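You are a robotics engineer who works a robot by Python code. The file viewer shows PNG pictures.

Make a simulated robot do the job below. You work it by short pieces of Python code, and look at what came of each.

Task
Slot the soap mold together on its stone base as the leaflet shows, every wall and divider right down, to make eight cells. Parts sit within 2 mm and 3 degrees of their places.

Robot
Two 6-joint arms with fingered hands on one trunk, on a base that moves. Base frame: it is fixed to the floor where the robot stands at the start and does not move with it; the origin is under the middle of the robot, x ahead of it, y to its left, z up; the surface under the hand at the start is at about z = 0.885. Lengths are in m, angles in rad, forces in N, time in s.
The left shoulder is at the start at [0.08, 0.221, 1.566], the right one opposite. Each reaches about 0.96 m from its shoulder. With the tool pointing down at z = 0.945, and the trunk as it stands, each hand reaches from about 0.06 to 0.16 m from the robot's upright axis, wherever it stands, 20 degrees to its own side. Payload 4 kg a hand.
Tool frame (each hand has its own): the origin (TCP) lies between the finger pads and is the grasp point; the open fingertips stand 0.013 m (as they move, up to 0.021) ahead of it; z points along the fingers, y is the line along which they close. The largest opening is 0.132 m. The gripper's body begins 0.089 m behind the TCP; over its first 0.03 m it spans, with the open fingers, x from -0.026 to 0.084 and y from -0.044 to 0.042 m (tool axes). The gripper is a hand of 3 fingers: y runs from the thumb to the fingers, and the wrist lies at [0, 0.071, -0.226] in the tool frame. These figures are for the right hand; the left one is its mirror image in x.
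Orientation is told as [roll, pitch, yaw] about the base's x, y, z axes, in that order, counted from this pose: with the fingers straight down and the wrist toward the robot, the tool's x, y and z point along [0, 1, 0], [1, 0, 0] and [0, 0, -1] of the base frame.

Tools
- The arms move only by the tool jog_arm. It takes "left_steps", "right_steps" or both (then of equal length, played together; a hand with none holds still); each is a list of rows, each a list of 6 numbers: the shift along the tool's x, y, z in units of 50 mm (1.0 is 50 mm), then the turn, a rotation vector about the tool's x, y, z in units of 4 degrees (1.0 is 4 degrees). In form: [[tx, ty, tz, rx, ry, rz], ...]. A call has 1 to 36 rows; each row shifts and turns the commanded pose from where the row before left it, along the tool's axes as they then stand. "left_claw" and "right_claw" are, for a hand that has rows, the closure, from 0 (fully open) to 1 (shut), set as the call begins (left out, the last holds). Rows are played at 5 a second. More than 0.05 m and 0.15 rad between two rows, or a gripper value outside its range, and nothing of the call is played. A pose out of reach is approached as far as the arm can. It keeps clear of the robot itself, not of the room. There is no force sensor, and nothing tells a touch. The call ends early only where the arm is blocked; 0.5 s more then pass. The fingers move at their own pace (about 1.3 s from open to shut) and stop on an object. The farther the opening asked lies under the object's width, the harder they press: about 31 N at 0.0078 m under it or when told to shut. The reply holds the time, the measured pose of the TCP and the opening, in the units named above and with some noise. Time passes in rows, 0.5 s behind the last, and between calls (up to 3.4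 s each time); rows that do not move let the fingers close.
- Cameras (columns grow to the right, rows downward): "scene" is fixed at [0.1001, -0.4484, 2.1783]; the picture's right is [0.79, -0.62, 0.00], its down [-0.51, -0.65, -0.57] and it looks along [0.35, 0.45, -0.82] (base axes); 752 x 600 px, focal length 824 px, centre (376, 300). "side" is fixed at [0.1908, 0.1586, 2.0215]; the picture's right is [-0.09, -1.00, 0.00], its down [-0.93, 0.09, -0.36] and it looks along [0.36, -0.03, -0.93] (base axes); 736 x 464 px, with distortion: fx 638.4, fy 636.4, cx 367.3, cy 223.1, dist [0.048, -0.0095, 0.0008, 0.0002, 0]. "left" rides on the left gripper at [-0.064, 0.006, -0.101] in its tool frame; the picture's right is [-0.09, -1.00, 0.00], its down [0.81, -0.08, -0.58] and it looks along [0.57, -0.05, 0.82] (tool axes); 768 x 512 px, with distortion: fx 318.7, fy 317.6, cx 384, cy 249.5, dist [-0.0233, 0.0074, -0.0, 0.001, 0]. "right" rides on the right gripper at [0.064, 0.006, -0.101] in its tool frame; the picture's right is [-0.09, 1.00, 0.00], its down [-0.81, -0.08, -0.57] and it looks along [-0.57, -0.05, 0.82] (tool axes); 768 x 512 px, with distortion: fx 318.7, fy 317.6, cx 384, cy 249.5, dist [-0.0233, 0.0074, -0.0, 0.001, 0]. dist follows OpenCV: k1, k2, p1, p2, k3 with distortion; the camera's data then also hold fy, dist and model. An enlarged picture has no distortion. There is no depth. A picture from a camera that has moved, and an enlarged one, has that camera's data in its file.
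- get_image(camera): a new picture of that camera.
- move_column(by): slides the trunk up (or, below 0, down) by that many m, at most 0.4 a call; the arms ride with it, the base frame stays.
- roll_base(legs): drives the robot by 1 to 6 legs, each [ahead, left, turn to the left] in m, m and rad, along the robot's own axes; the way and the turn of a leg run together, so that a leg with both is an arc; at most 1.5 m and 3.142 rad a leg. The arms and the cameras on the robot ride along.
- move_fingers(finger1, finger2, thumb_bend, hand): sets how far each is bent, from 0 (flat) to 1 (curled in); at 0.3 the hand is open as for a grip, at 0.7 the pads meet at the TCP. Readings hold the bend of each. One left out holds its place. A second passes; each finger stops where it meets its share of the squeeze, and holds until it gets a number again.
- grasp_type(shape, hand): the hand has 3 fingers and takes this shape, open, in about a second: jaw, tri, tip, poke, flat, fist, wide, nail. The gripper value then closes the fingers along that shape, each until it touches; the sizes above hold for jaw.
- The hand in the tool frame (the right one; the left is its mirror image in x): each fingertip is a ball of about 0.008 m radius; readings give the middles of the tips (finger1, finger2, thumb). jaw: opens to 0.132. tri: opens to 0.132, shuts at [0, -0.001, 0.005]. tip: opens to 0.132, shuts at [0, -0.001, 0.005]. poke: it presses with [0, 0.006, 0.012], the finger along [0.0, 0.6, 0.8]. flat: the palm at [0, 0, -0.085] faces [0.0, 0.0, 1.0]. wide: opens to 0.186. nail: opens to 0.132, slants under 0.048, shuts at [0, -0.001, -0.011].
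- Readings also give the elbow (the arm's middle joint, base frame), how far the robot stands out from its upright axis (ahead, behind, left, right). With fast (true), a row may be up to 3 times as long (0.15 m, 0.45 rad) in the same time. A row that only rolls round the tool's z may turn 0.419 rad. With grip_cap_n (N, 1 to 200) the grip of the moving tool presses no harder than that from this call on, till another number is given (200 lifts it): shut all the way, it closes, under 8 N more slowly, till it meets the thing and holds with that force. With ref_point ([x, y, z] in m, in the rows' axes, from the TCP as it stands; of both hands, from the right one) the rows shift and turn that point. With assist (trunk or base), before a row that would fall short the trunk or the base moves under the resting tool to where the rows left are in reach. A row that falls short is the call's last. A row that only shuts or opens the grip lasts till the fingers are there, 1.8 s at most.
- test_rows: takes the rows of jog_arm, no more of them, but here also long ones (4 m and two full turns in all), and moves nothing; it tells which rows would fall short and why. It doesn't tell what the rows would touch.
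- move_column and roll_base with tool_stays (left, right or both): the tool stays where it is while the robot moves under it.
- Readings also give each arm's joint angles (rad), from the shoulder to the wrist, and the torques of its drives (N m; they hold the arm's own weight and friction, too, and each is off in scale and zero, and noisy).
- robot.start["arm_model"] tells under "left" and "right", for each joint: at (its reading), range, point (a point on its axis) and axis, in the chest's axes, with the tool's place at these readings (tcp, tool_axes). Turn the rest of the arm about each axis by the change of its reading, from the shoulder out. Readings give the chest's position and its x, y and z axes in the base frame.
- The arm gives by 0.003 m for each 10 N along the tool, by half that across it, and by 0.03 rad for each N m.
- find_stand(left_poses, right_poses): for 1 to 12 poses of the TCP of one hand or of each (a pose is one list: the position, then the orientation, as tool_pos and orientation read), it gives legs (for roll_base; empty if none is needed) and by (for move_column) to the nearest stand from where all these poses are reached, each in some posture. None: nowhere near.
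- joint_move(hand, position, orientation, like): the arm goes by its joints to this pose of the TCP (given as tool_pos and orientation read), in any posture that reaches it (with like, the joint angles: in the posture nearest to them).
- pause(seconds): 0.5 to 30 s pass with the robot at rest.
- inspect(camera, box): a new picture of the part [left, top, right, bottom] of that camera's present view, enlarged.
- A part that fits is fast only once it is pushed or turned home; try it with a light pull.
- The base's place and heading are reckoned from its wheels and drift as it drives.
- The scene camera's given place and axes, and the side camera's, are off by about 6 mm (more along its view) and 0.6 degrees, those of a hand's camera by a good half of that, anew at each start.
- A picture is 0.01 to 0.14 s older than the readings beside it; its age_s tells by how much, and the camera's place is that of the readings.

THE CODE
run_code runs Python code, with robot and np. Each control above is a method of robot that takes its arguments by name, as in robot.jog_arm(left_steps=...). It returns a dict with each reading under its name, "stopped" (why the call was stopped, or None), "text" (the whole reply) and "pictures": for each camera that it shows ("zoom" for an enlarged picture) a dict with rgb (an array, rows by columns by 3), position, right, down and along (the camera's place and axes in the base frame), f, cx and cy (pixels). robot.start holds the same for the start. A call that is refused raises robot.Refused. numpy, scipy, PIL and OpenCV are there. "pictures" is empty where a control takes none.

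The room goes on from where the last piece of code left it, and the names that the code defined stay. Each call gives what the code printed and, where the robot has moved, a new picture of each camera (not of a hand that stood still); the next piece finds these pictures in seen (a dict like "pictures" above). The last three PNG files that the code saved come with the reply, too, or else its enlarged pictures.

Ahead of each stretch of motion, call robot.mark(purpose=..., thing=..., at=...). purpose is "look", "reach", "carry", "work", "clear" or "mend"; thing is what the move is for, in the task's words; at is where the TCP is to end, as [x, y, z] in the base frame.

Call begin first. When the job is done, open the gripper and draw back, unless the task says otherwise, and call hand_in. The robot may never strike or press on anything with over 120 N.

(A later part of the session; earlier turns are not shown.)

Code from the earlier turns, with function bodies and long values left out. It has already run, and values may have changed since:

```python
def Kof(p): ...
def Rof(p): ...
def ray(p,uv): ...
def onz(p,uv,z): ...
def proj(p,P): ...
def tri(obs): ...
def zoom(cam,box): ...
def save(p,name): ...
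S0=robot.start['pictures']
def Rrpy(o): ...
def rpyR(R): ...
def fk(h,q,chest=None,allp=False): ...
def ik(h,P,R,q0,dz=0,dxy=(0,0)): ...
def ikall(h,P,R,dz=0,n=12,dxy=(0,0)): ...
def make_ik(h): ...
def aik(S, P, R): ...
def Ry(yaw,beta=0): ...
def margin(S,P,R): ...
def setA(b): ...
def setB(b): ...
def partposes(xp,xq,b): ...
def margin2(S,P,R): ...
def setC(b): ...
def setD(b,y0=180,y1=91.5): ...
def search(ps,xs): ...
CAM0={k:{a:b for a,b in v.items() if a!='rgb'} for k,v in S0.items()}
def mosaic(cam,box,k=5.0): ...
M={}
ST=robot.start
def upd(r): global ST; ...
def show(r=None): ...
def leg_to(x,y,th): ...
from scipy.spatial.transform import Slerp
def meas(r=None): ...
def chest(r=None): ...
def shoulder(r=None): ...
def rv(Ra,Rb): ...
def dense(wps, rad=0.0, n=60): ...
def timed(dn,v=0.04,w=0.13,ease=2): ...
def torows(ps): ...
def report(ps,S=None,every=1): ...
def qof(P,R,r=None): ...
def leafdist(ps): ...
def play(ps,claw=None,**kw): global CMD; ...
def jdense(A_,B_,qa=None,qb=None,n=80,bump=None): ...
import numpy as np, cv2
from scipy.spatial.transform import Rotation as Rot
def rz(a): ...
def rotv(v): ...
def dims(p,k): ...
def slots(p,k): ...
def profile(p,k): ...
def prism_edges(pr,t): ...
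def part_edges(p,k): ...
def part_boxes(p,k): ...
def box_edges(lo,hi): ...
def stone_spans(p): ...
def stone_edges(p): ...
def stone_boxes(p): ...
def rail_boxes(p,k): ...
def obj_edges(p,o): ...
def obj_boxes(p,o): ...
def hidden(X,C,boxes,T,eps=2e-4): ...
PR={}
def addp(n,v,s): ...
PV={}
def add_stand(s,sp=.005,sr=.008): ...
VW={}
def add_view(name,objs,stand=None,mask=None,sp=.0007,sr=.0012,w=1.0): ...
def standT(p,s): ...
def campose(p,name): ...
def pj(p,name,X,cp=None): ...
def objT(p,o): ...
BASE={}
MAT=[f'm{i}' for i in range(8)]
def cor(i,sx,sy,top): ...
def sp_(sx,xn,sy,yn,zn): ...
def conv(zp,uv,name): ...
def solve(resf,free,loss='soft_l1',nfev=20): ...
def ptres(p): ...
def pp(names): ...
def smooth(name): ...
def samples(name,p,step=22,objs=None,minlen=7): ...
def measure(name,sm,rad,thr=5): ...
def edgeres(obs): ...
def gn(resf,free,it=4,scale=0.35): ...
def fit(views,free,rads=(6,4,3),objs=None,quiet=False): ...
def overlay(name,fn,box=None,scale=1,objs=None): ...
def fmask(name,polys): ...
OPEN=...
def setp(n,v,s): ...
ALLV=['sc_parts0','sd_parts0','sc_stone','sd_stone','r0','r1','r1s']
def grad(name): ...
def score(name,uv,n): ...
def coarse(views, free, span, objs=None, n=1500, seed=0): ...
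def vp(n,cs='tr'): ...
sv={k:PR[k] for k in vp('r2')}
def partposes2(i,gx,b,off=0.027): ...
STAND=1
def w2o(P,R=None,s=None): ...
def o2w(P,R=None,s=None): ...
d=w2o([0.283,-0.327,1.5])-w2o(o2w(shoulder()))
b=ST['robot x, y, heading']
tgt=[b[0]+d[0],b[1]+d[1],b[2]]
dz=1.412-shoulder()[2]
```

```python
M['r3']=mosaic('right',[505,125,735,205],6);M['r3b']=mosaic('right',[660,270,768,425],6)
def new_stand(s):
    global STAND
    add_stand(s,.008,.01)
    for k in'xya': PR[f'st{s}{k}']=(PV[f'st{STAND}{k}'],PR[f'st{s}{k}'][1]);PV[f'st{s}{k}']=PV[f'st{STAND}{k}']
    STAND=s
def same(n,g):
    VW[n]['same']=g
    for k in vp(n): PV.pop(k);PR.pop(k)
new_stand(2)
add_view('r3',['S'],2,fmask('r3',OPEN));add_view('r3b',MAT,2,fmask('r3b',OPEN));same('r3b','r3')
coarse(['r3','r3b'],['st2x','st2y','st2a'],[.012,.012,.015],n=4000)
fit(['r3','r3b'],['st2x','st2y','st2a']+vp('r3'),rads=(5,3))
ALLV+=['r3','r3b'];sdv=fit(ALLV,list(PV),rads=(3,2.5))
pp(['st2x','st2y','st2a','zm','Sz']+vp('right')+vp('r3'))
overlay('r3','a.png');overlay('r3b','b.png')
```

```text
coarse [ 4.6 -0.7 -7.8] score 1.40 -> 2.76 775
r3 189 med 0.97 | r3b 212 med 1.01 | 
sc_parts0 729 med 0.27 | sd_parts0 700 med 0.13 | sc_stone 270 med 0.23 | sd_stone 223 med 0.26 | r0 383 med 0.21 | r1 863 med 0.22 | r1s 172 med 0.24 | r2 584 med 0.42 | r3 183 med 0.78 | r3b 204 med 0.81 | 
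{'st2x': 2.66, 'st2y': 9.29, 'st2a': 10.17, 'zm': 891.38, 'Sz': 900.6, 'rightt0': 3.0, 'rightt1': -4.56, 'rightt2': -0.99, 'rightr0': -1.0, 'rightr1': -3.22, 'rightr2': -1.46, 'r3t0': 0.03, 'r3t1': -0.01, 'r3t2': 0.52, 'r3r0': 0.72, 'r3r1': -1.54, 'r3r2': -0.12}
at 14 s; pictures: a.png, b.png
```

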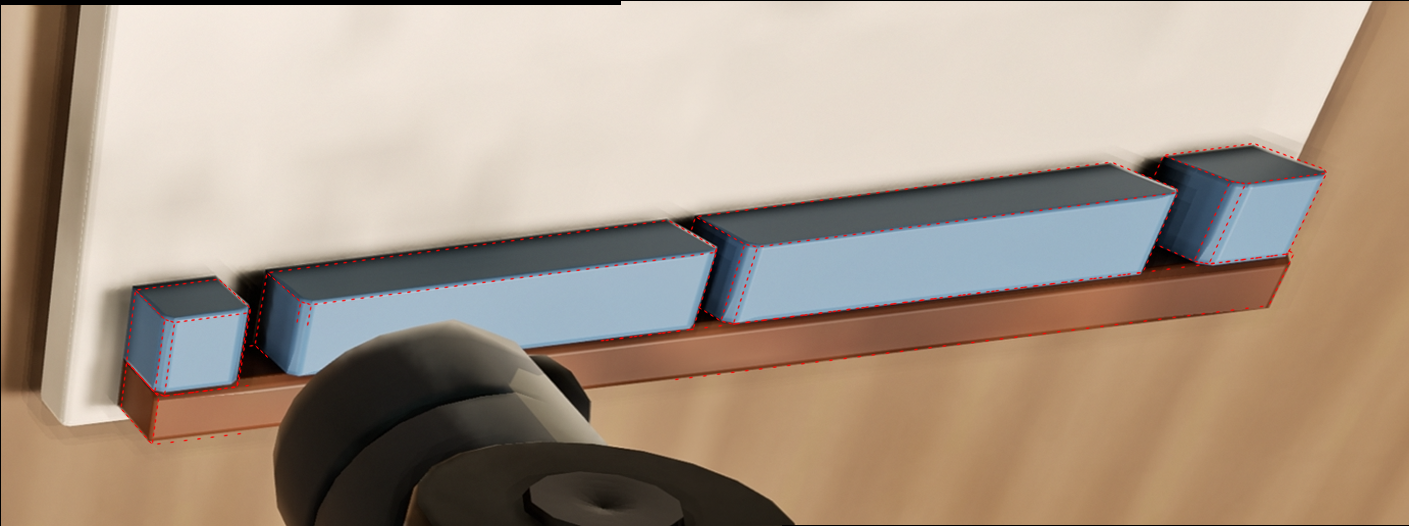

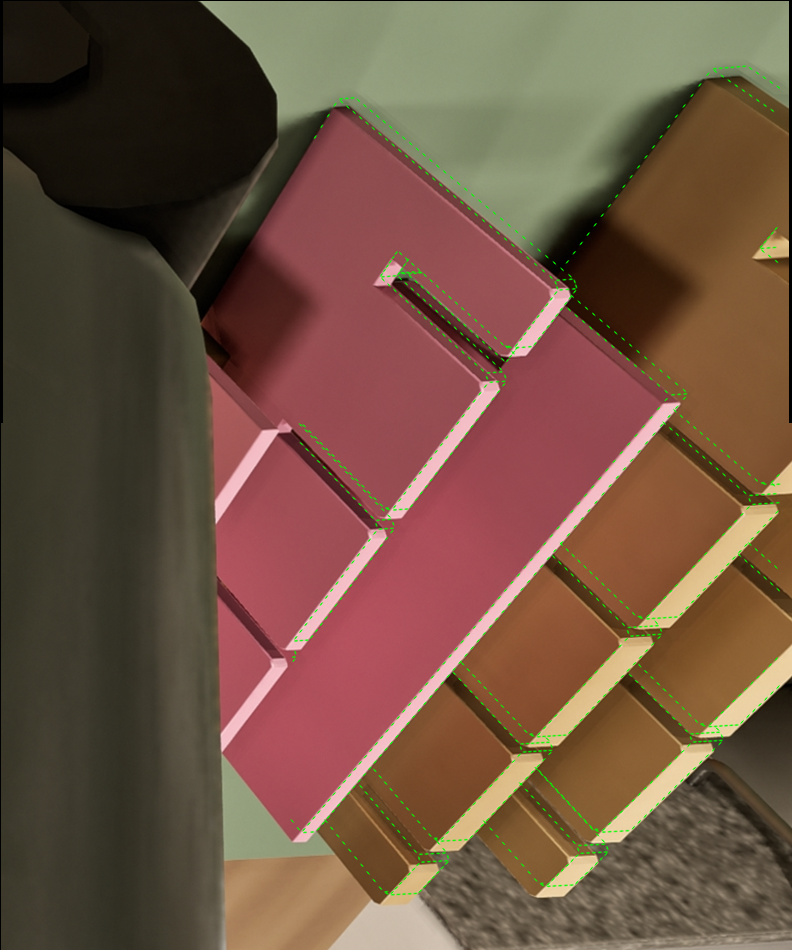

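```python
def regis(views,free,span,objs=None,n=2500,rads=(5,3,2.5),loosen=None):
    coarse(views,free,span,objs,n=n)
    sv={k:PR[k] for k in free}
    if loosen:
        for k in free: PR[k]=(PV[k],loosen)
    fit(views,free,rads=rads,objs=objs);PR.update(sv)
coarse(['r3','r3b'],['st2x','st2y','st2a']+vp('r3','r')[:2]+['r3t2'],[.005,.005,.012,.003,.003,.002],n=6000)
coarse(['r3','r3b'],['st2x','st2y','st2a']+vp('r3','r')[:2]+['r3t2'],[.002,.002,.005,.002,.002,.001],n=3000,seed=1)
fit(['r3','r3b'],['st2x','st2y','st2a']+vp('r3'),rads=(8,6,5,3,3))
pp(['st2x','st2y','st2a','zm','Sz']+vp('right')+vp('r3'))
sdv=fit(ALLV,list(PV),rads=(3,2.5))
pp(['st2x','st2y','st2a','zm','Sz']+vp('right')+vp('r3'))
overlay('r3','a.png');overlay('r3b','b.png')
```

```text
coarse [-1.2  0.8  6.5 -3.   0.1 -0.5] score 2.84 -> 3.53 757
coarse [-0.5 -0.1 -0.3  1.1 -0.3 -0.6] score 3.52 -> 3.54 765
r3 189 med 0.14 | r3b 334 med 0.68 | 
{'st2x': 1.16, 'st2y': 9.85, 'st2a': 16.58, 'zm': 891.38, 'Sz': 900.6, 'rightt0': 3.0, 'rightt1': -4.56, 'rightt2': -0.99, 'rightr0': -1.0, 'rightr1': -3.22, 'rightr2': -1.46, 'r3t0': 0.02, 'r3t1': -0.0, 'r3t2': -0.62, 'r3r0': -1.38, 'r3r1': -1.32, 'r3r2': -0.03}
sc_parts0 729 med 0.25 | sd_parts0 698 med 0.13 | sc_stone 271 med 0.16 | sd_stone 223 med 0.23 | r0 383 med 0.22 | r1 864 med 0.22 | r1s 172 med 0.22 | r2 580 med 0.41 | r3 189 med 0.19 | r3b 332 med 0.61 | 
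{'st2x': 1.27, 'st2y': 9.69, 'st2a': 16.18, 'zm': 891.46, 'Sz': 900.55, 'rightt0': 2.93, 'rightt1': -4.61, 'rightt2': -0.73, 'rightr0': -0.33, 'rightr1': -3.07, 'rightr2': -1.45, 'r3t0': 0.02, 'r3t1': -0.0, 'r3t2': -0.29, 'r3r0': -0.75, 'r3r1': -1.36, 'r3r2': -0.03}
at 14 s; pictures: a.png, b.png
```

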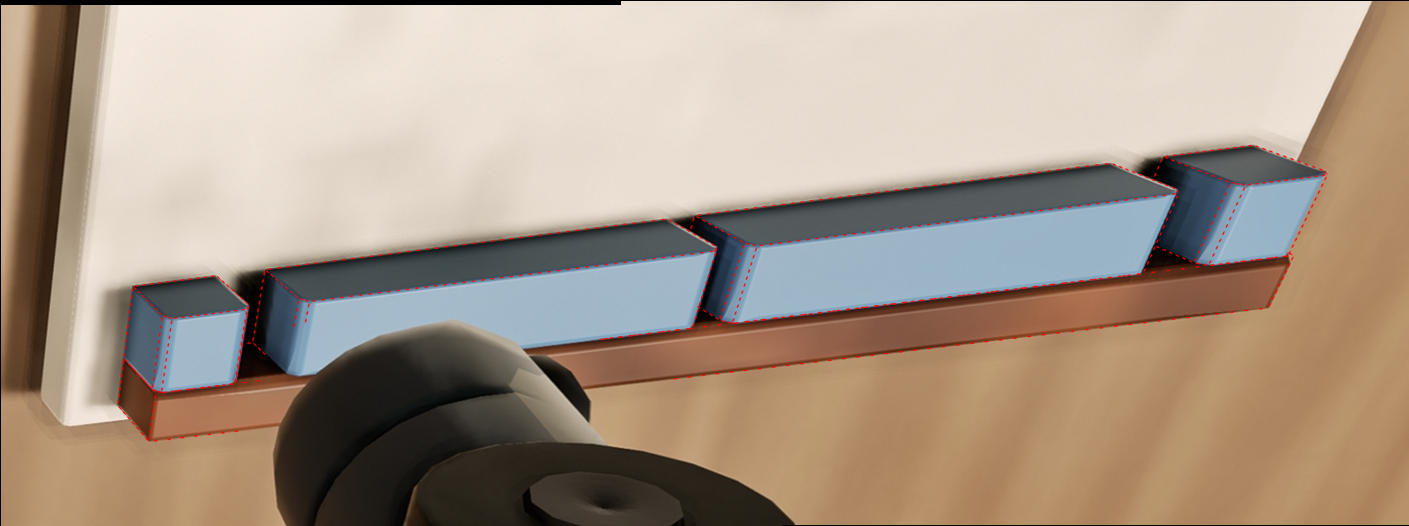

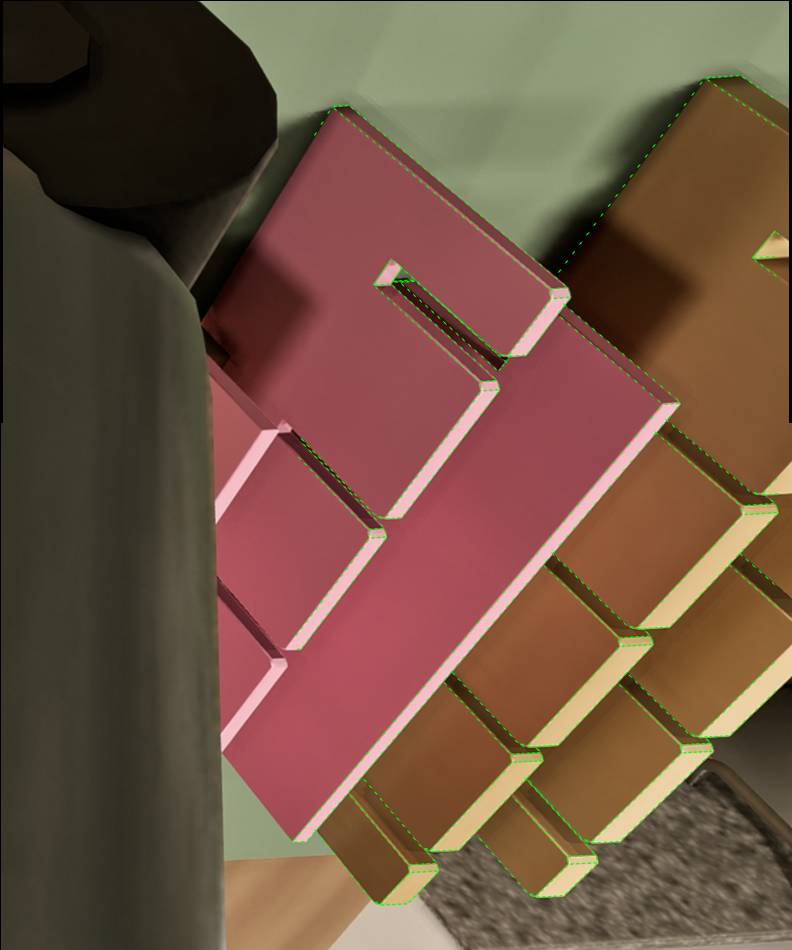

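```python
BETA=-10;OFFL=0.027
def grasp_pose(i,off,beta,h):
    R,t=objT(PV,f'm{i}');R=rz(PV[f'm{i}a']);return R@[0,off,h]+t,R@Ry(180,beta)
CMD=meas()
tg=w2o(*grasp_pose(0,OFFL,BETA,0.06+0.03))
mid=(CMD[0]*.45+tg[0]*.55+[0,0,0.0],Slerp([0,1],Rot.from_matrix([CMD[1],tg[1]]))(.55).as_matrix())
ps=timed(dense([CMD,tg]),v=0.045);report(ps,every=3);print(leafdist(ps))
robot.mark(purpose='reach',thing='first long wall',at=tg[0].tolist())
r=play(ps,claw=0.78);show();print(r['right_fingertips'])
```

```text
0 [ 1.002 -0.144  1.139] az 0.29 q4 0.87 q5 -0.21 q6 -1.29 q7 -2.84 D 0.682 E [ 0.61 -0.24  1.27]
3 [ 0.936 -0.089  1.121] az 0.39 q4 1.18 q5 -0.25 q6 -1.43 q7 -2.77 D 0.638 E [ 0.57 -0.21  1.21]
6 [ 0.839 -0.008  1.093] az 0.57 q4 1.44 q5 -0.33 q6 -1.54 q7 -2.62 D 0.590 E [ 0.51 -0.18  1.16]
9 [0.741 0.073 1.065] az 0.78 q4 1.55 q5 -0.43 q6 -1.60 q7 -2.45 D 0.566 E [ 0.46 -0.16  1.13]
12 [0.644 0.155 1.037] az 1.01 q4 1.53 q5 -0.53 q6 -1.61 q7 -2.23 D 0.570 E [ 0.41 -0.13  1.12]
15 [0.546 0.236 1.009] az 1.22 q4 1.39 q5 -0.61 q6 -1.60 q7 -2.00 D 0.601 E [ 0.36 -0.1   1.13]
18 [0.46  0.308 0.985] az 1.39 q4 1.12 q5 -0.66 q6 -1.54 q7 -1.76 D 0.648 E [ 0.33 -0.06  1.15]
19 [0.449 0.317 0.981] az 1.41 q4 1.08 q5 -0.66 q6 -1.53 q7 -1.72 D 0.655 E [ 0.32 -0.06  1.16]
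0.06662889847687391
t 18.6 pos [0.4498 0.3178 0.9792] err mm [ 0.9  0.6 -2.3] rot err deg [-0.2  -0.05 -0.24] gap 0.0289 chest z 1.4128
time_s 18.6
right_tool_pos [0.4498, 0.3178, 0.9792]
right_orientation [-0.171, 0.001, 3.124]
right_finger_gap 0.0289
right_joint angles [-0.63, 0.716, 0.0, 1.114, -0.663, -1.545, -1.737]
right_joint torques [0.87, 18.97, 0.71, 8.15, -0.09, 0.1, -0.18]
robot x, y, heading [0.0644, -0.2304, 0.775]
chest position [0.0658, -0.2236, 1.4128]
[[0.0128, 0.0217, 0.0053], [-0.0119, 0.0218, 0.005], [-0.0003, -0.0245, 0.0039]]
at 19 s; pictures: scene, right, side
```

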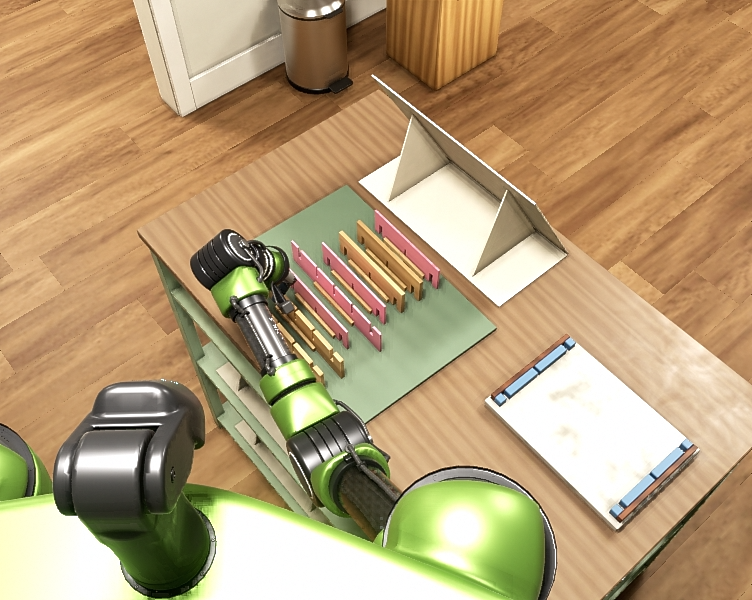

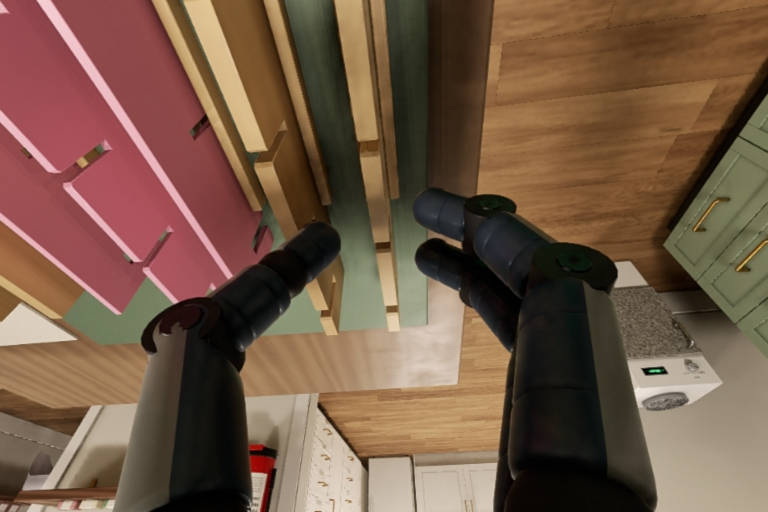

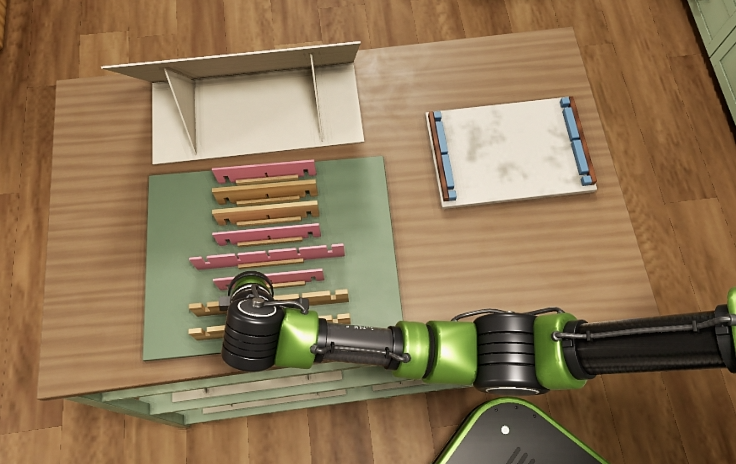

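```python
M['r4']=mosaic('right',[0,0,640,400],3)
NAR=[[(110,512),(140,335),(175,298),(210,295),(310,218),(345,232),(340,265),(255,350),(256,512)],[(490,512),(505,345),(412,270),(412,190),(440,183),(520,195),(620,260),(665,512)]]
add_view('r4',MAT,2,fmask('r4',NAR))
regis(['r4'],vp('r4'),[.002]*3+[.004]*3,loosen=.005,n=3000);pp(vp('r4'))
ALLV+=['r4'];sdv=fit(ALLV,list(PV),rads=(3,2.5))
pp(['st2x','st2y','st2a','zm','Sz']+vp('right')+vp('r4'))
# camera in the tool frame
def cam_in_tool(pic,r):
    p,R=meas(r);return R.T@(np.array(pic['position'])-p),R.T@Rof(pic)
print(cam_in_tool(seen['right'],ST),cam_in_tool(S0['right'],robot.start))
overlay('r4','a.png')
```

```text
coarse [-2.2 -0.2 -1.2  1.9 -3.   1.7] score 1.13 -> 3.51 800
r4 542 med 0.54 | 
{'r4t0': -2.14, 'r4t1': -0.11, 'r4t2': -0.53, 'r4r0': 0.06, 'r4r1': -0.93, 'r4r2': 1.11}
sc_parts0 729 med 0.22 | sd_parts0 698 med 0.16 | sc_stone 271 med 0.17 | sd_stone 223 med 0.22 | r0 382 med 0.22 | r1 863 med 0.23 | r1s 172 med 0.21 | r2 581 med 0.37 | r3 189 med 0.17 | r3b 333 med 0.56 | r4 541 med 0.44 | 
{'st2x': 1.05, 'st2y': 8.85, 'st2a': 16.84, 'zm': 892.0, 'Sz': 901.16, 'rightt0': 3.43, 'rightt1': -4.37, 'rightt2': -0.61, 'rightr0': -0.4, 'rightr1': -3.78, 'rightr2': -0.76, 'r4t0': -0.24, 'r4t1': 0.04, 'r4t2': -0.18, 'r4r0': -0.04, 'r4r1': -0.36, 'r4r2': 0.37}
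(array([ 0.0652,  0.0049, -0.1023]), array([[-0.0932, -0.8145, -0.5726],
       [ 0.9956, -0.0778, -0.0515],
       [-0.0026, -0.5749,  0.8182]])) (array([ 0.0627,  0.0062, -0.1019]), array([[-0.0918, -0.8153, -0.5718],
       [ 0.9958, -0.074 , -0.0544],
       [ 0.0021, -0.5744,  0.8186]]))
at 19 s; pictures: a.png
```

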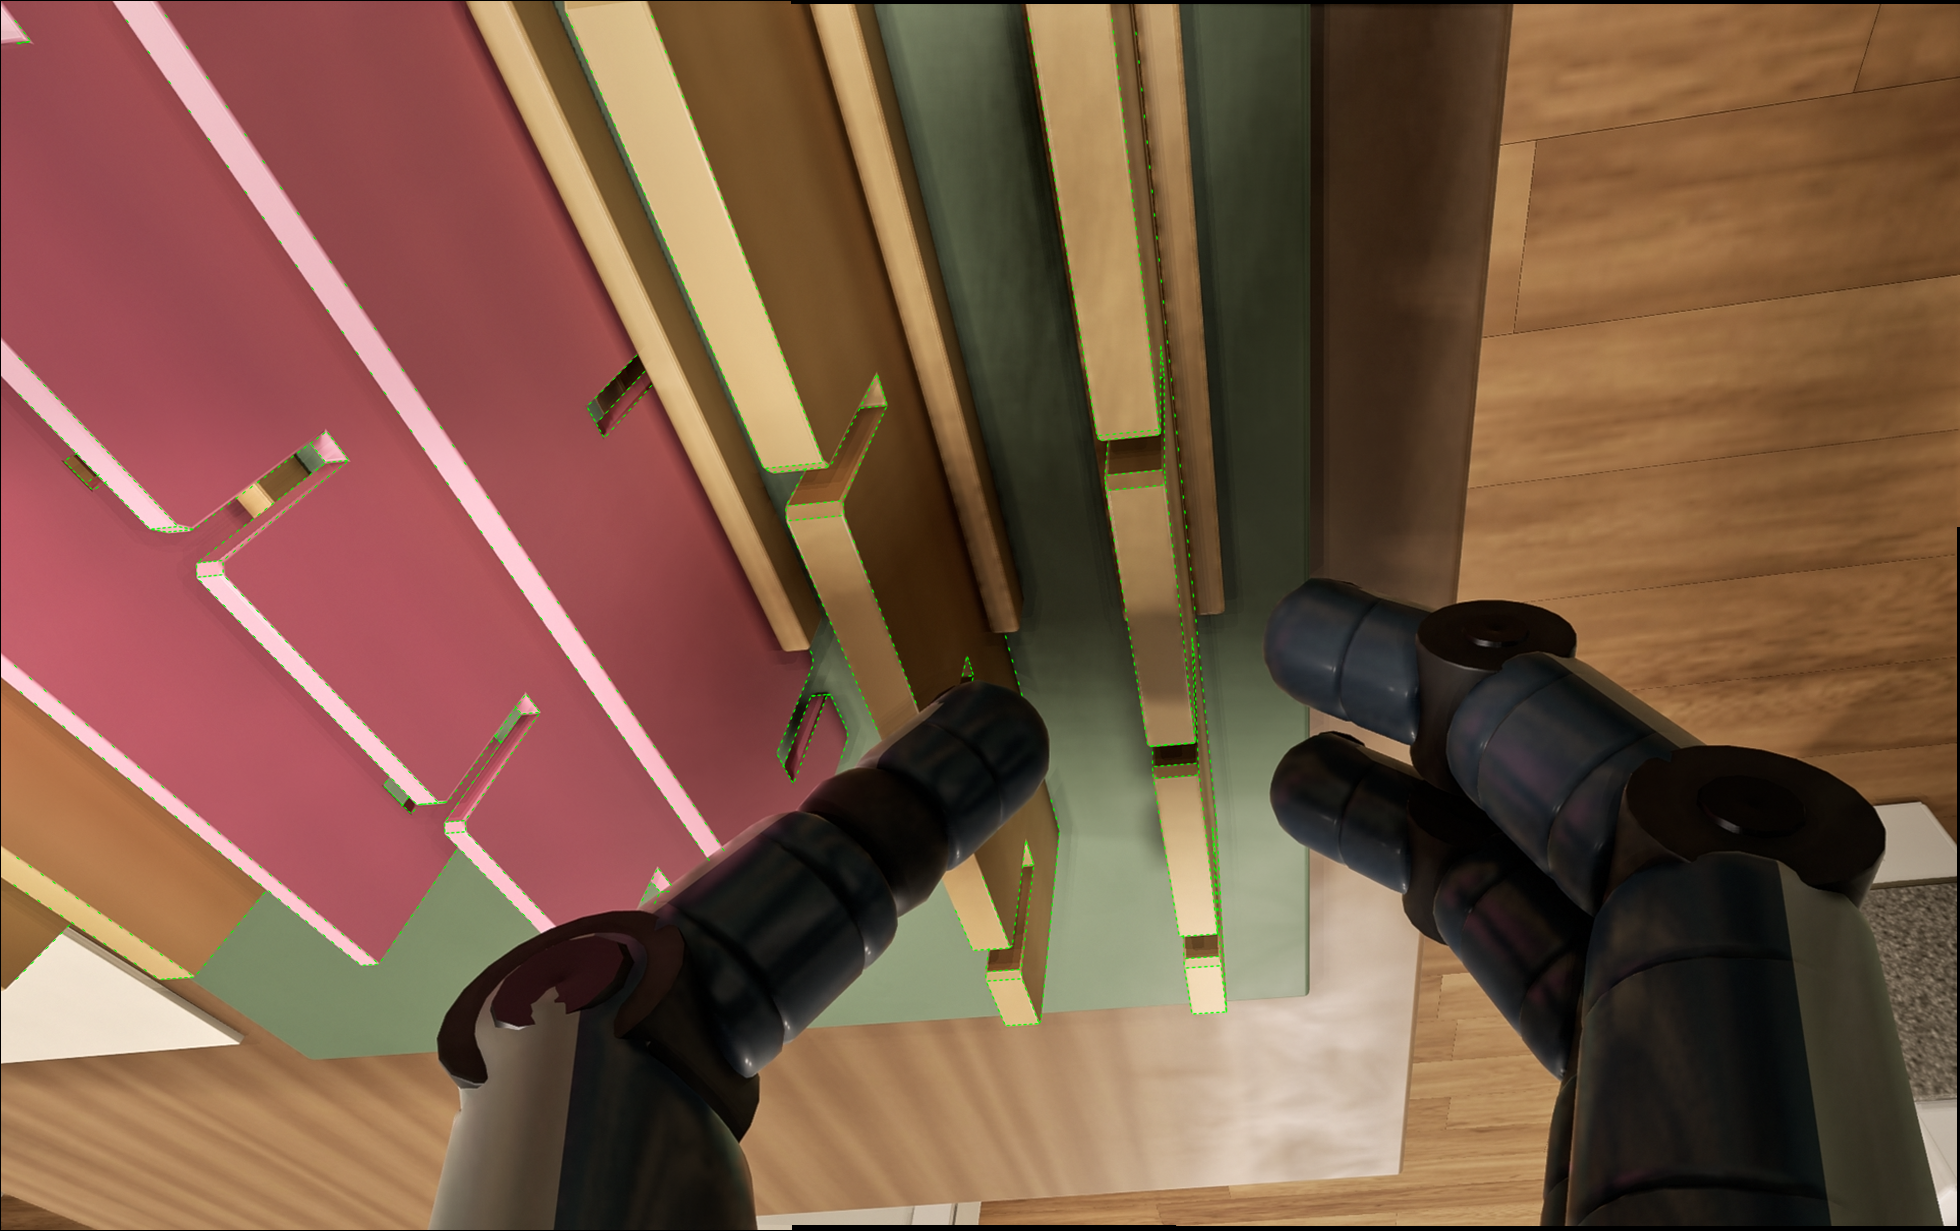

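```python
CT=[cam_in_tool(S0['right'],robot.start),cam_in_tool(seen['right'],ST)]
tCT=np.array([0.064,0.006,-0.101]);RCT=Rof(dict(right=[-0.0925,0.9957,0],down=[-0.815,-0.076,-0.5745],along=[-0.572,-0.053,0.8185]))
def camtool(p=None):
    p=p or PV
    return RCT@rotv([p[k] for k in vp('right','r')]),tCT+RCT@[p[k] for k in vp('right','t')]
def tool_ray(name,uv):
    m=M[name];R,C=camtool();v=R@np.array([(uv[0]-m['cx'])/m['f'],(uv[1]-m['cy'])/m['f'],1]);return C,v/np.linalg.norm(v)
def onx(name,uv,x):
    C,v=tool_ray(name,uv);return (C+v*(x-C[0])/v[0]).round(4)
for nm,uv,x in [('f1 tip',(1325,640),.012),('f2 tip',(1322,790),-.012),('th tip',(990,742),0),('f1 dip',(1497,632),.021),('f1 pip',(1752,800),.0235),('th ip',(875,830),0),('th mcp',(562,978),.012)]:
    print(nm,onx('r4',uv,x))
def toolpose(name):
    R,C=campose(PV,name);Rc,tc=camtool();Rt=R@Rc.T;return C-Rt@tc,Rt
p,R=toolpose('r4');print('vision',p,rpyR(R));p2,R2=o2w(*meas());print('reading',p2,rpyR(R2));g=grasp_pose(0,OFFL,BETA,.09);print('wanted',g[0],rpyR(g[1]))
```

```text
f1 tip [0.012  0.0221 0.0051]
f2 tip [-0.012   0.0218  0.0068]
th tip [ 0.     -0.0221  0.0068]
f1 dip [ 0.021   0.0371 -0.013 ]
f1 pip [ 0.0235  0.0459 -0.0452]
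th ip [ 0.     -0.033  -0.0105]
th mcp [ 0.012  -0.0477 -0.0435]
vision [0.4462 0.3227 0.9801] [-0.1717 -0.0011  3.1409]
reading [0.4455 0.3241 0.9792] [-0.171   0.001   3.1408]
wanted [0.4461 0.3239 0.982 ] [-0.1745  0.     -3.1397]
at 19 s; pictures: none, as the robot has not moved
```

```python
def rel(cur,des):
    # commanded pose that takes the tool from its seen pose cur to des (both world)
    return CMD[0]+CMD[1]@(cur[1].T@(des[0]-cur[0])),CMD[1]@cur[1].T@des[1]
def claw_for(g): return float(1-g/0.1319)
def close(c=1.0,**kw):
    r=upd(robot.jog_arm(right_steps=[[0]*6],right_claw=c,**kw));p,R=meas()
    print('t',r['time_s'],'pos',p,'gap',r['right_finger_gap'],r['right_fingertips']);return r
def tq(): return np.array(ST['right_joint torques'])
cur=toolpose('r4');g=grasp_pose(0,OFFL,BETA,0.06-0.0045);g=(g[0]+g[1]@[0,0.0005,0],g[1])
tg=rel(cur,g);up=(tg[0]+[0,0,0.018],tg[1])
ps=timed(dense([CMD,up,tg],rad=0.004),v=0.009,ease=1);print(len(ps)-1)
robot.mark(purpose='reach',thing='first long wall',at=tg[0].tolist())
r=play(ps,claw=claw_for(0.016));print(r['right_fingertips'],tq())
r=close();print(tq())
```

```text
5
t 20.0 pos [0.4483 0.3184 0.947 ] err mm [-0.1 -0.1 -1.8] rot err deg [-0.08 -0.28  0.19] gap 0.016 chest z 1.4128
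[[0.0121, 0.0161, 0.0049], [-0.0118, 0.0161, 0.0052], [-0.0001, -0.017, 0.0039]] [ 0.37 18.75  0.5   7.89 -0.29  0.19 -0.11]
t 21.2 pos [0.4483 0.3187 0.9467] gap 0.0054 [[0.0126, 0.0089, 0.0049], [-0.0116, 0.0099, 0.0059], [0.0001, -0.0091, 0.0024]]
[ 1.11 19.77  0.83  8.81 -0.46  0.19 -0.18]
at 21 s; pictures: scene, right, side
```

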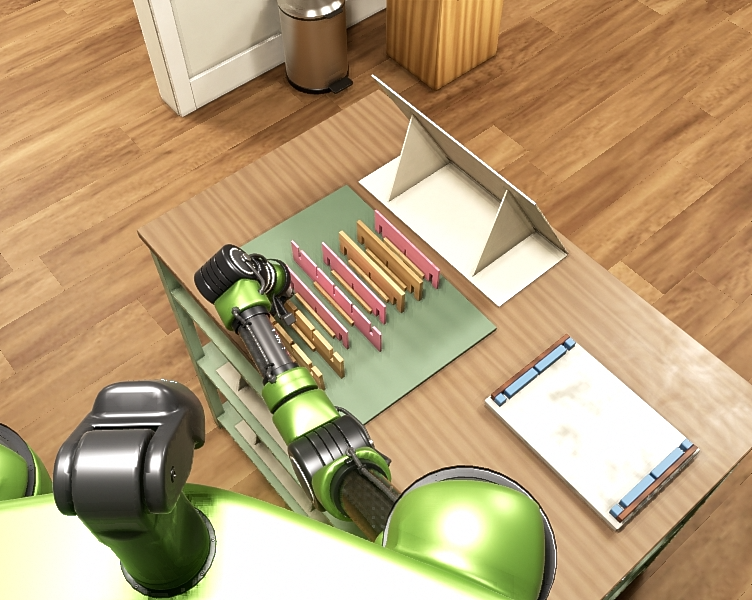

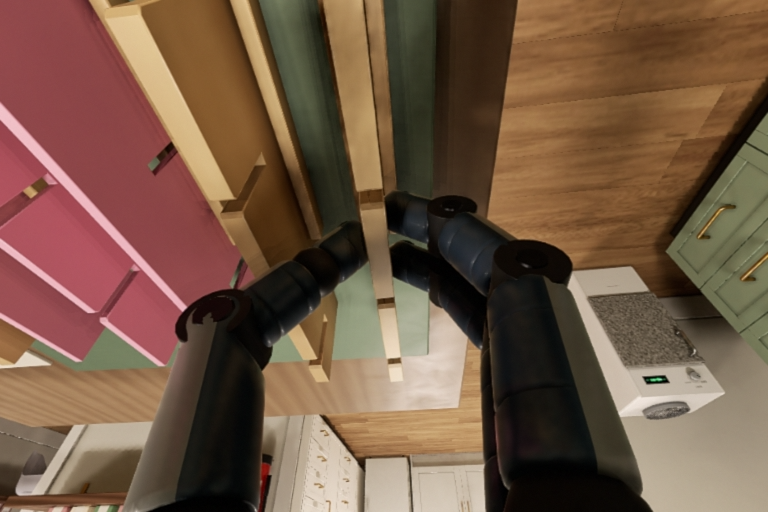

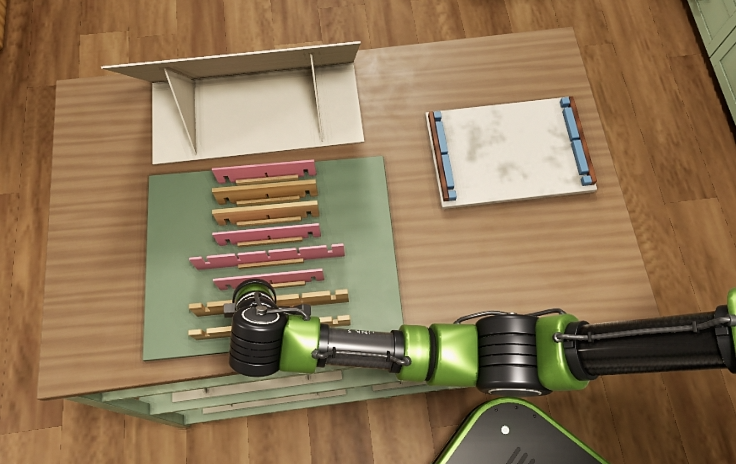

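```python
SHUT=[[(118,512),(175,320),(205,288),(245,285),(335,222),(362,218),(372,262),(275,345),(268,512)],[(475,512),(478,350),(390,275),(384,192),(470,190),(500,235),(565,245),(650,512)]]
def arm_caps():
    q=ST['right_joint angles'];P,R,pts=fk('right',q,chest(),allp=True);Pm,Rm=meas()
    T=lambda v:Pm+Rm@np.array(v)
    W=T([0,.071,-.226]);E=np.array(ST['right_elbow']);S=shoulder()
    caps=[(S+[0,0,.12],S,.105),(S,E,.055),(E,E,.082),(E,E+(W-E)*.4,.058),(E,W,.045),(W,W,.066),(W,T([0,0,-.125]),.046),(T([0,0,-.125]),T([0,0,-.1]),.044),(T([.07,.006,-.11]),T([.07,.006,-.11]),.024),(T([.07,.006,-.11]),T([0,.02,-.16]),.012)]
    ft=np.array(ST['right_fingertips'])
    for f in ft:
        s=np.sign(f[1]);k=f+[0,s*.03,-.05];j=f+[0,s*.017,-.017]
        caps+=[(T(f),T(j),.0105),(T(j),T(k),.013),(T(k),T([f[0],s*.028,-.1]),.015)]
    return [(o2w(a),o2w(b),r) for a,b,r in caps]
def arm_mask(name):
    m=M[name];mk=np.zeros(m['rgb'].shape[:2],np.uint8);cp=campose(PV,name)
    for a,b,r in arm_caps():
        X=np.linspace(a,b,25);uv,z=pj(PV,name,X,cp)
        for u,zz in zip(uv,z):
            if zz>.05 and np.abs(u).max()<2e4: cv2.circle(mk,(int(u[0]),int(u[1])),int(r*m['f']/zz),1,-1)
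    return mk
def set_part(o,R,t,sp=.003,sr=.04):
    BASE[o]=(R,np.array(t))
    for k in range(3): setp(f'{o}t{k}',0,sp);setp(f'{o}r{k}',0,sr)
def inv(T): return T[0].T,-T[0].T@T[1]
def mul(A,B): return A[0]@B[0],A[0]@B[1]+A[1]
def Tt(pr): return pr[1],pr[0]
def box_for(cam,pts,pad=8):
    c=dict(CAM0[cam]);R=Rof(c);C=np.array(c['position'])+R@[PV[k] for k in vp(cam,'t')];R=R@rotv([PV[k] for k in vp(cam,'r')])
    c.update(position=C,right=R[:,0],down=R[:,1],along=R[:,2]);uv=proj(c,pts)
    return [*(uv.min(0)-pad),*(uv.max(0)+pad)]
def obj_pts(o):
    R,t=objT(PV,o);return obj_edges(PV,o).reshape(-1,3)@R.T+t
def fixed_views(tag,objs,about):
    pts=np.concatenate([obj_pts(o) for o in about]);out=[]
    for cam,s in(('scene','sc'),('side','sd')):
        n=f'{s}{tag}';M[n]=mosaic(cam,box_for(cam,pts),6);add_view(n,list(objs));VW[n]['mask']=arm_mask(n);out.append(n)
    return out
def hand_view(n,objs,box,polys,k=3.5):
    M[n]=mosaic('right',box,k);add_view(n,list(objs),STAND,fmask(n,polys));return n
def descr(T,ref=None):
    R,t=T if ref is None else mul(inv(ref),T)
    return 't mm %s rot deg %s'%((t*1e3).round(2),np.degrees(Rot.from_matrix(R).as_rotvec()).round(2))
ONMAT=list(MAT);ONMAT.remove('m0')
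set_part('p0',*objT(PV,'m0'))
hand_view('r5',ONMAT+['p0'],[100,0,480,400],SHUT)
regis(['r5'],vp('r5'),[.0015]*3+[.003]*3,objs=ONMAT,loosen=.003);pp(vp('r5'))
fv=fixed_views('5',ONMAT+['p0'],['p0'])
regis(['r5']+fv,vp('p0'),[.001]*3+[.005,.03,.005],objs=['p0'])
print(descr(objT(PV,'p0'),objT(PV,'m0')))
INH=mul(inv(Tt(toolpose('r5'))),objT(PV,'p0'));print('in hand',descr(INH))
overlay('r5','a.png');overlay('sc5','b.png');overlay('sd5','c.png')
```

```text
coarse [ 0.3 -1.3 -1.  -0.8 -0.1  0.9] score 1.60 -> 3.34 346
r5 246 med 0.49 | 
{'r5t0': 0.54, 'r5t1': -1.35, 'r5t2': -1.02, 'r5r0': 0.09, 'r5r1': 0.53, 'r5r2': 0.93}
coarse [ -0.    0.    1.   -2.8 -41.8  -0.7] score 1.31 -> 3.46 283
r5 171 med 0.43 | sd5 22 med 0.45 | 
t mm [0.21 0.26 1.12] rot deg [ 0.23 -2.72 -0.04]
in hand t mm [35.47 -1.07 47.74] rot deg [ 123.44 -122.93  -13.34]
at 21 s; pictures: a.png, b.png, c.png
```

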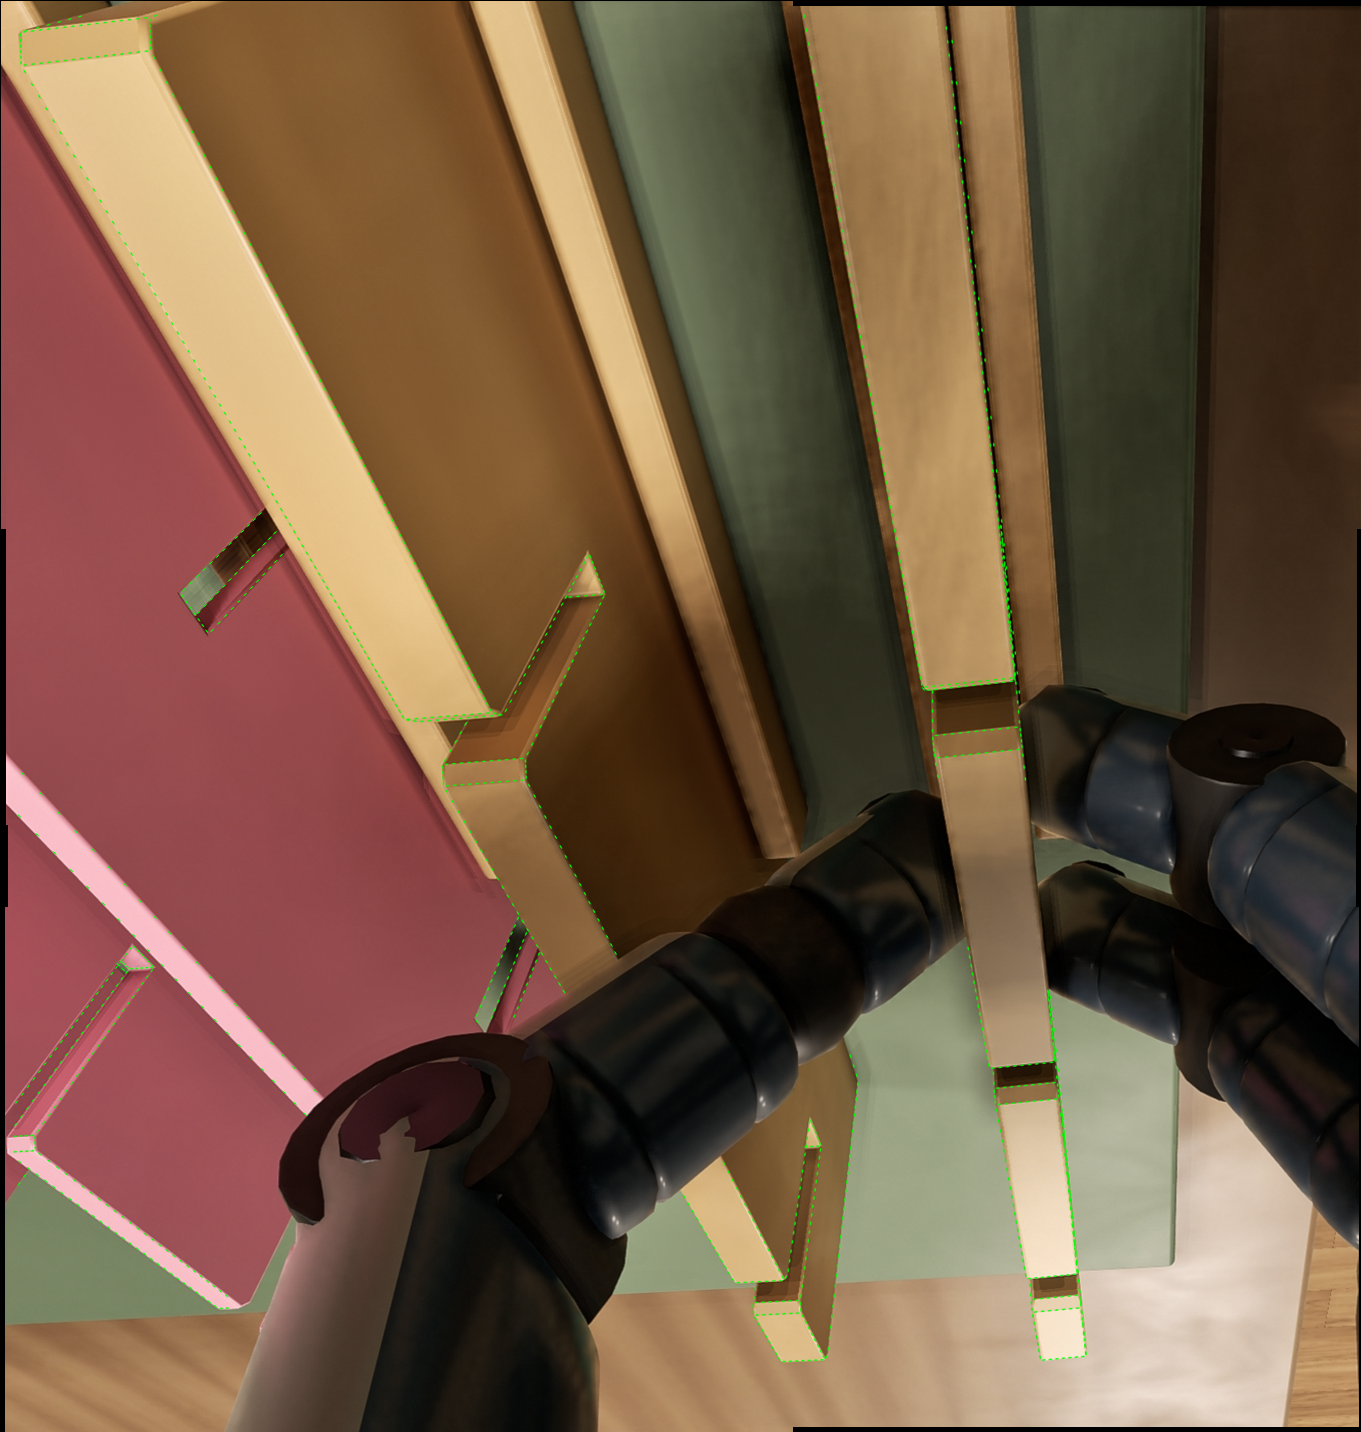

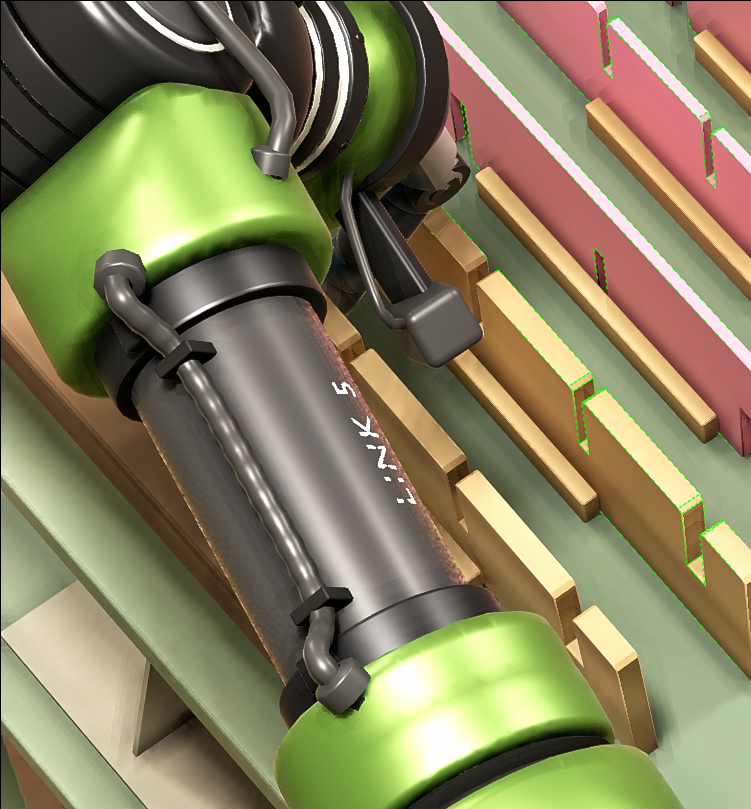

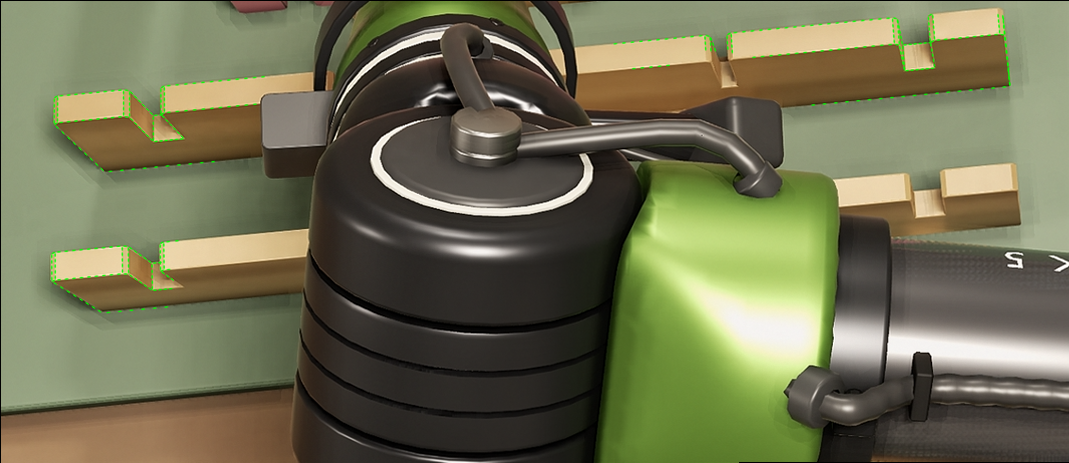

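```python
def arm_caps():
    Pm,Rm=meas();T=lambda v:Pm+Rm@np.array(v)
    W=T([0,.071,-.226]);E=np.array(ST['right_elbow']);S=shoulder()
    caps=[(S+[0,0,.12],S,.10),(S,E,.045),(E,E,.07),(E,E+(W-E)*.38+[0,0,-.02],.045),(E+(W-E)*.38+[0,0,-.02],W,.031),(W,W,.056),(W,T([0,0,-.125]),.042),(T([0,0,-.125]),T([0,0,-.1]),.04),(T([.07,.006,-.11]),T([.07,.006,-.11]),.018),(T([.07,.006,-.11]),T([0,.02,-.16]),.01)]
    for f in np.array(ST['right_fingertips']):
        s=np.sign(f[1]);k=f+[0,s*.03,-.05];j=f+[0,s*.017,-.017]
        caps+=[(T(f),T(j),.0105),(T(j),T(k),.013),(T(k),T([f[0],s*.028,-.1]),.015)]
    return [(o2w(a),o2w(b),r) for a,b,r in caps]
def seat(kind,where,h=0.0):
    # world pose of a part seated on the stone, h above its place
    S_=objT(PV,'S')
    return mul(S_,(np.eye(3),np.array([where,0,h]))) if kind[0]=='L' else mul(S_,(rz(-np.pi/2),np.array([0,where,h])))
def tool_for(Tpart,inh=None):
    R,t=mul(Tpart,inv(inh or INH));return t,R
cur=toolpose('r5')
GX=0.076
tg=rel(cur,tool_for(seat('LW',GX,0.016+0.022)))
w1=(CMD[0]+[0,0,0.085],CMD[1]);w2=(tg[0]+[-0.02,0.02,0.022],tg[1])
ps=timed(dense([CMD,w1,w2,tg],rad=[0,0.04,0.025,0]),v=0.04,ease=3);report(ps,every=1)
print(robot.test_rows(right_steps=torows(ps))['text'])
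```

```text
0 [0.448 0.319 0.949] az 1.41 q4 1.00 q5 -0.67 q6 -1.46 q7 -1.67 D 0.665 E [ 0.32 -0.06  1.16]
1 [0.448 0.319 0.958] az 1.41 q4 1.03 q5 -0.67 q6 -1.48 q7 -1.69 D 0.662 E [ 0.32 -0.06  1.16]
2 [0.448 0.319 0.978] az 1.41 q4 1.07 q5 -0.66 q6 -1.52 q7 -1.72 D 0.655 E [ 0.32 -0.06  1.16]
3 [0.449 0.318 1.006] az 1.40 q4 1.14 q5 -0.66 q6 -1.57 q7 -1.77 D 0.646 E [ 0.32 -0.05  1.16]
4 [0.465 0.298 1.031] az 1.37 q4 1.27 q5 -0.65 q6 -1.64 q7 -1.86 D 0.623 E [ 0.33 -0.06  1.15]
5 [0.489 0.267 1.032] az 1.32 q4 1.39 q5 -0.63 q6 -1.65 q7 -1.93 D 0.599 E [ 0.34 -0.08  1.14]
6 [0.512 0.237 1.031] az 1.26 q4 1.49 q5 -0.61 q6 -1.66 q7 -1.99 D 0.578 E [ 0.35 -0.1   1.12]
7 [0.536 0.207 1.029] az 1.20 q4 1.58 q5 -0.58 q6 -1.66 q7 -2.06 D 0.559 E [ 0.36 -0.12  1.11]
8 [0.56  0.177 1.028] az 1.14 q4 1.66 q5 -0.55 q6 -1.66 q7 -2.12 D 0.541 E [ 0.36 -0.14  1.1 ]
9 [0.583 0.147 1.027] az 1.07 q4 1.72 q5 -0.51 q6 -1.65 q7 -2.18 D 0.526 E [ 0.37 -0.16  1.09]
10 [0.607 0.117 1.026] az 1.00 q4 1.77 q5 -0.47 q6 -1.64 q7 -2.25 D 0.514 E [ 0.38 -0.18  1.08]
11 [0.631 0.087 1.025] az 0.92 q4 1.81 q5 -0.43 q6 -1.62 q7 -2.31 D 0.504 E [ 0.38 -0.19  1.08]
12 [0.655 0.056 1.024] az 0.84 q4 1.83 q5 -0.38 q6 -1.60 q7 -2.37 D 0.497 E [ 0.39 -0.21  1.08]
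13 [0.678 0.026 1.022] az 0.75 q4 1.85 q5 -0.33 q6 -1.59 q7 -2.44 D 0.494 E [ 0.4  -0.22  1.07]
14 [ 0.702 -0.004  1.021] az 0.67 q4 1.85 q5 -0.28 q6 -1.57 q7 -2.50 D 0.493 E [ 0.4  -0.23  1.07]
15 [ 0.726 -0.034  1.02 ] az 0.59 q4 1.84 q5 -0.23 q6 -1.55 q7 -2.57 D 0.495 E [ 0.41 -0.24  1.07]
16 [ 0.749 -0.064  1.019] az 0.50 q4 1.82 q5 -0.18 q6 -1.53 q7 -2.63 D 0.500 E [ 0.42 -0.25  1.08]
17 [ 0.773 -0.094  1.018] az 0.42 q4 1.79 q5 -0.12 q6 -1.51 q7 -2.70 D 0.508 E [ 0.44 -0.26  1.08]
18 [ 0.797 -0.125  1.016] az 0.35 q4 1.75 q5 -0.08 q6 -1.49 q7 -2.76 D 0.519 E [ 0.45 -0.27  1.08]
19 [ 0.815 -0.146  1.01 ] az 0.30 q4 1.70 q5 -0.04 q6 -1.45 q7 -2.80 D 0.531 E [ 0.46 -0.28  1.09]
20 [ 0.826 -0.157  1.   ] az 0.27 q4 1.65 q5 -0.02 q6 -1.42 q7 -2.83 D 0.542 E [ 0.46 -0.28  1.09]
21 [ 0.831 -0.163  0.994] az 0.25 q4 1.63 q5 -0.02 q6 -1.39 q7 -2.84 D 0.548 E [ 0.46 -0.28  1.09]
every row is in reach
right fingertips at the last pose, as now bent (base frame): [[0.822, -0.174, 0.986], [0.822, -0.151, 0.99], [0.84, -0.163, 0.989]]
at 21 s; pictures: scene, side
```

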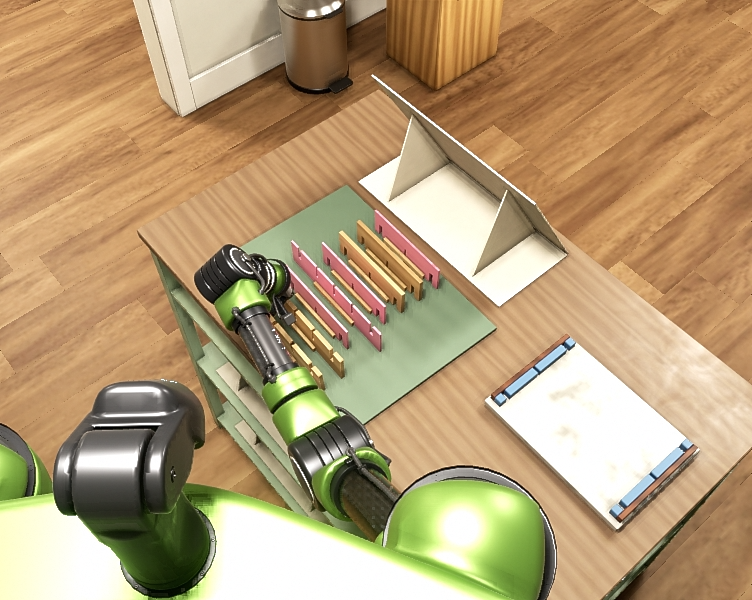

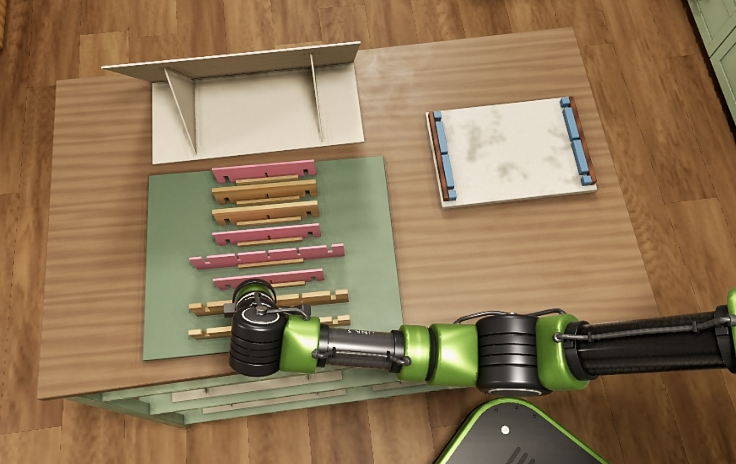

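```python
robot.mark(purpose='carry',thing='first long wall',at=tg[0].tolist())
r=play(ps);print(r['right_fingertips'],tq(),r['right_joint angles'])
```

```text
t 26.1 pos [ 0.8317 -0.1634  0.9928] err mm [ 0.4 -0.6 -0.9] rot err deg [-0.32 -0.21 -0.15] gap 0.0053 chest z 1.4117
[[0.0126, 0.0089, 0.0049], [-0.0116, 0.0099, 0.0059], [0.0001, -0.0091, 0.0024]] [ 0.18 15.02  0.66  8.34  0.2   0.48 -0.11] [0.525, 0.426, 0.0, 1.653, -0.017, -1.403, -2.84]
at 26 s; pictures: scene, right, side
```

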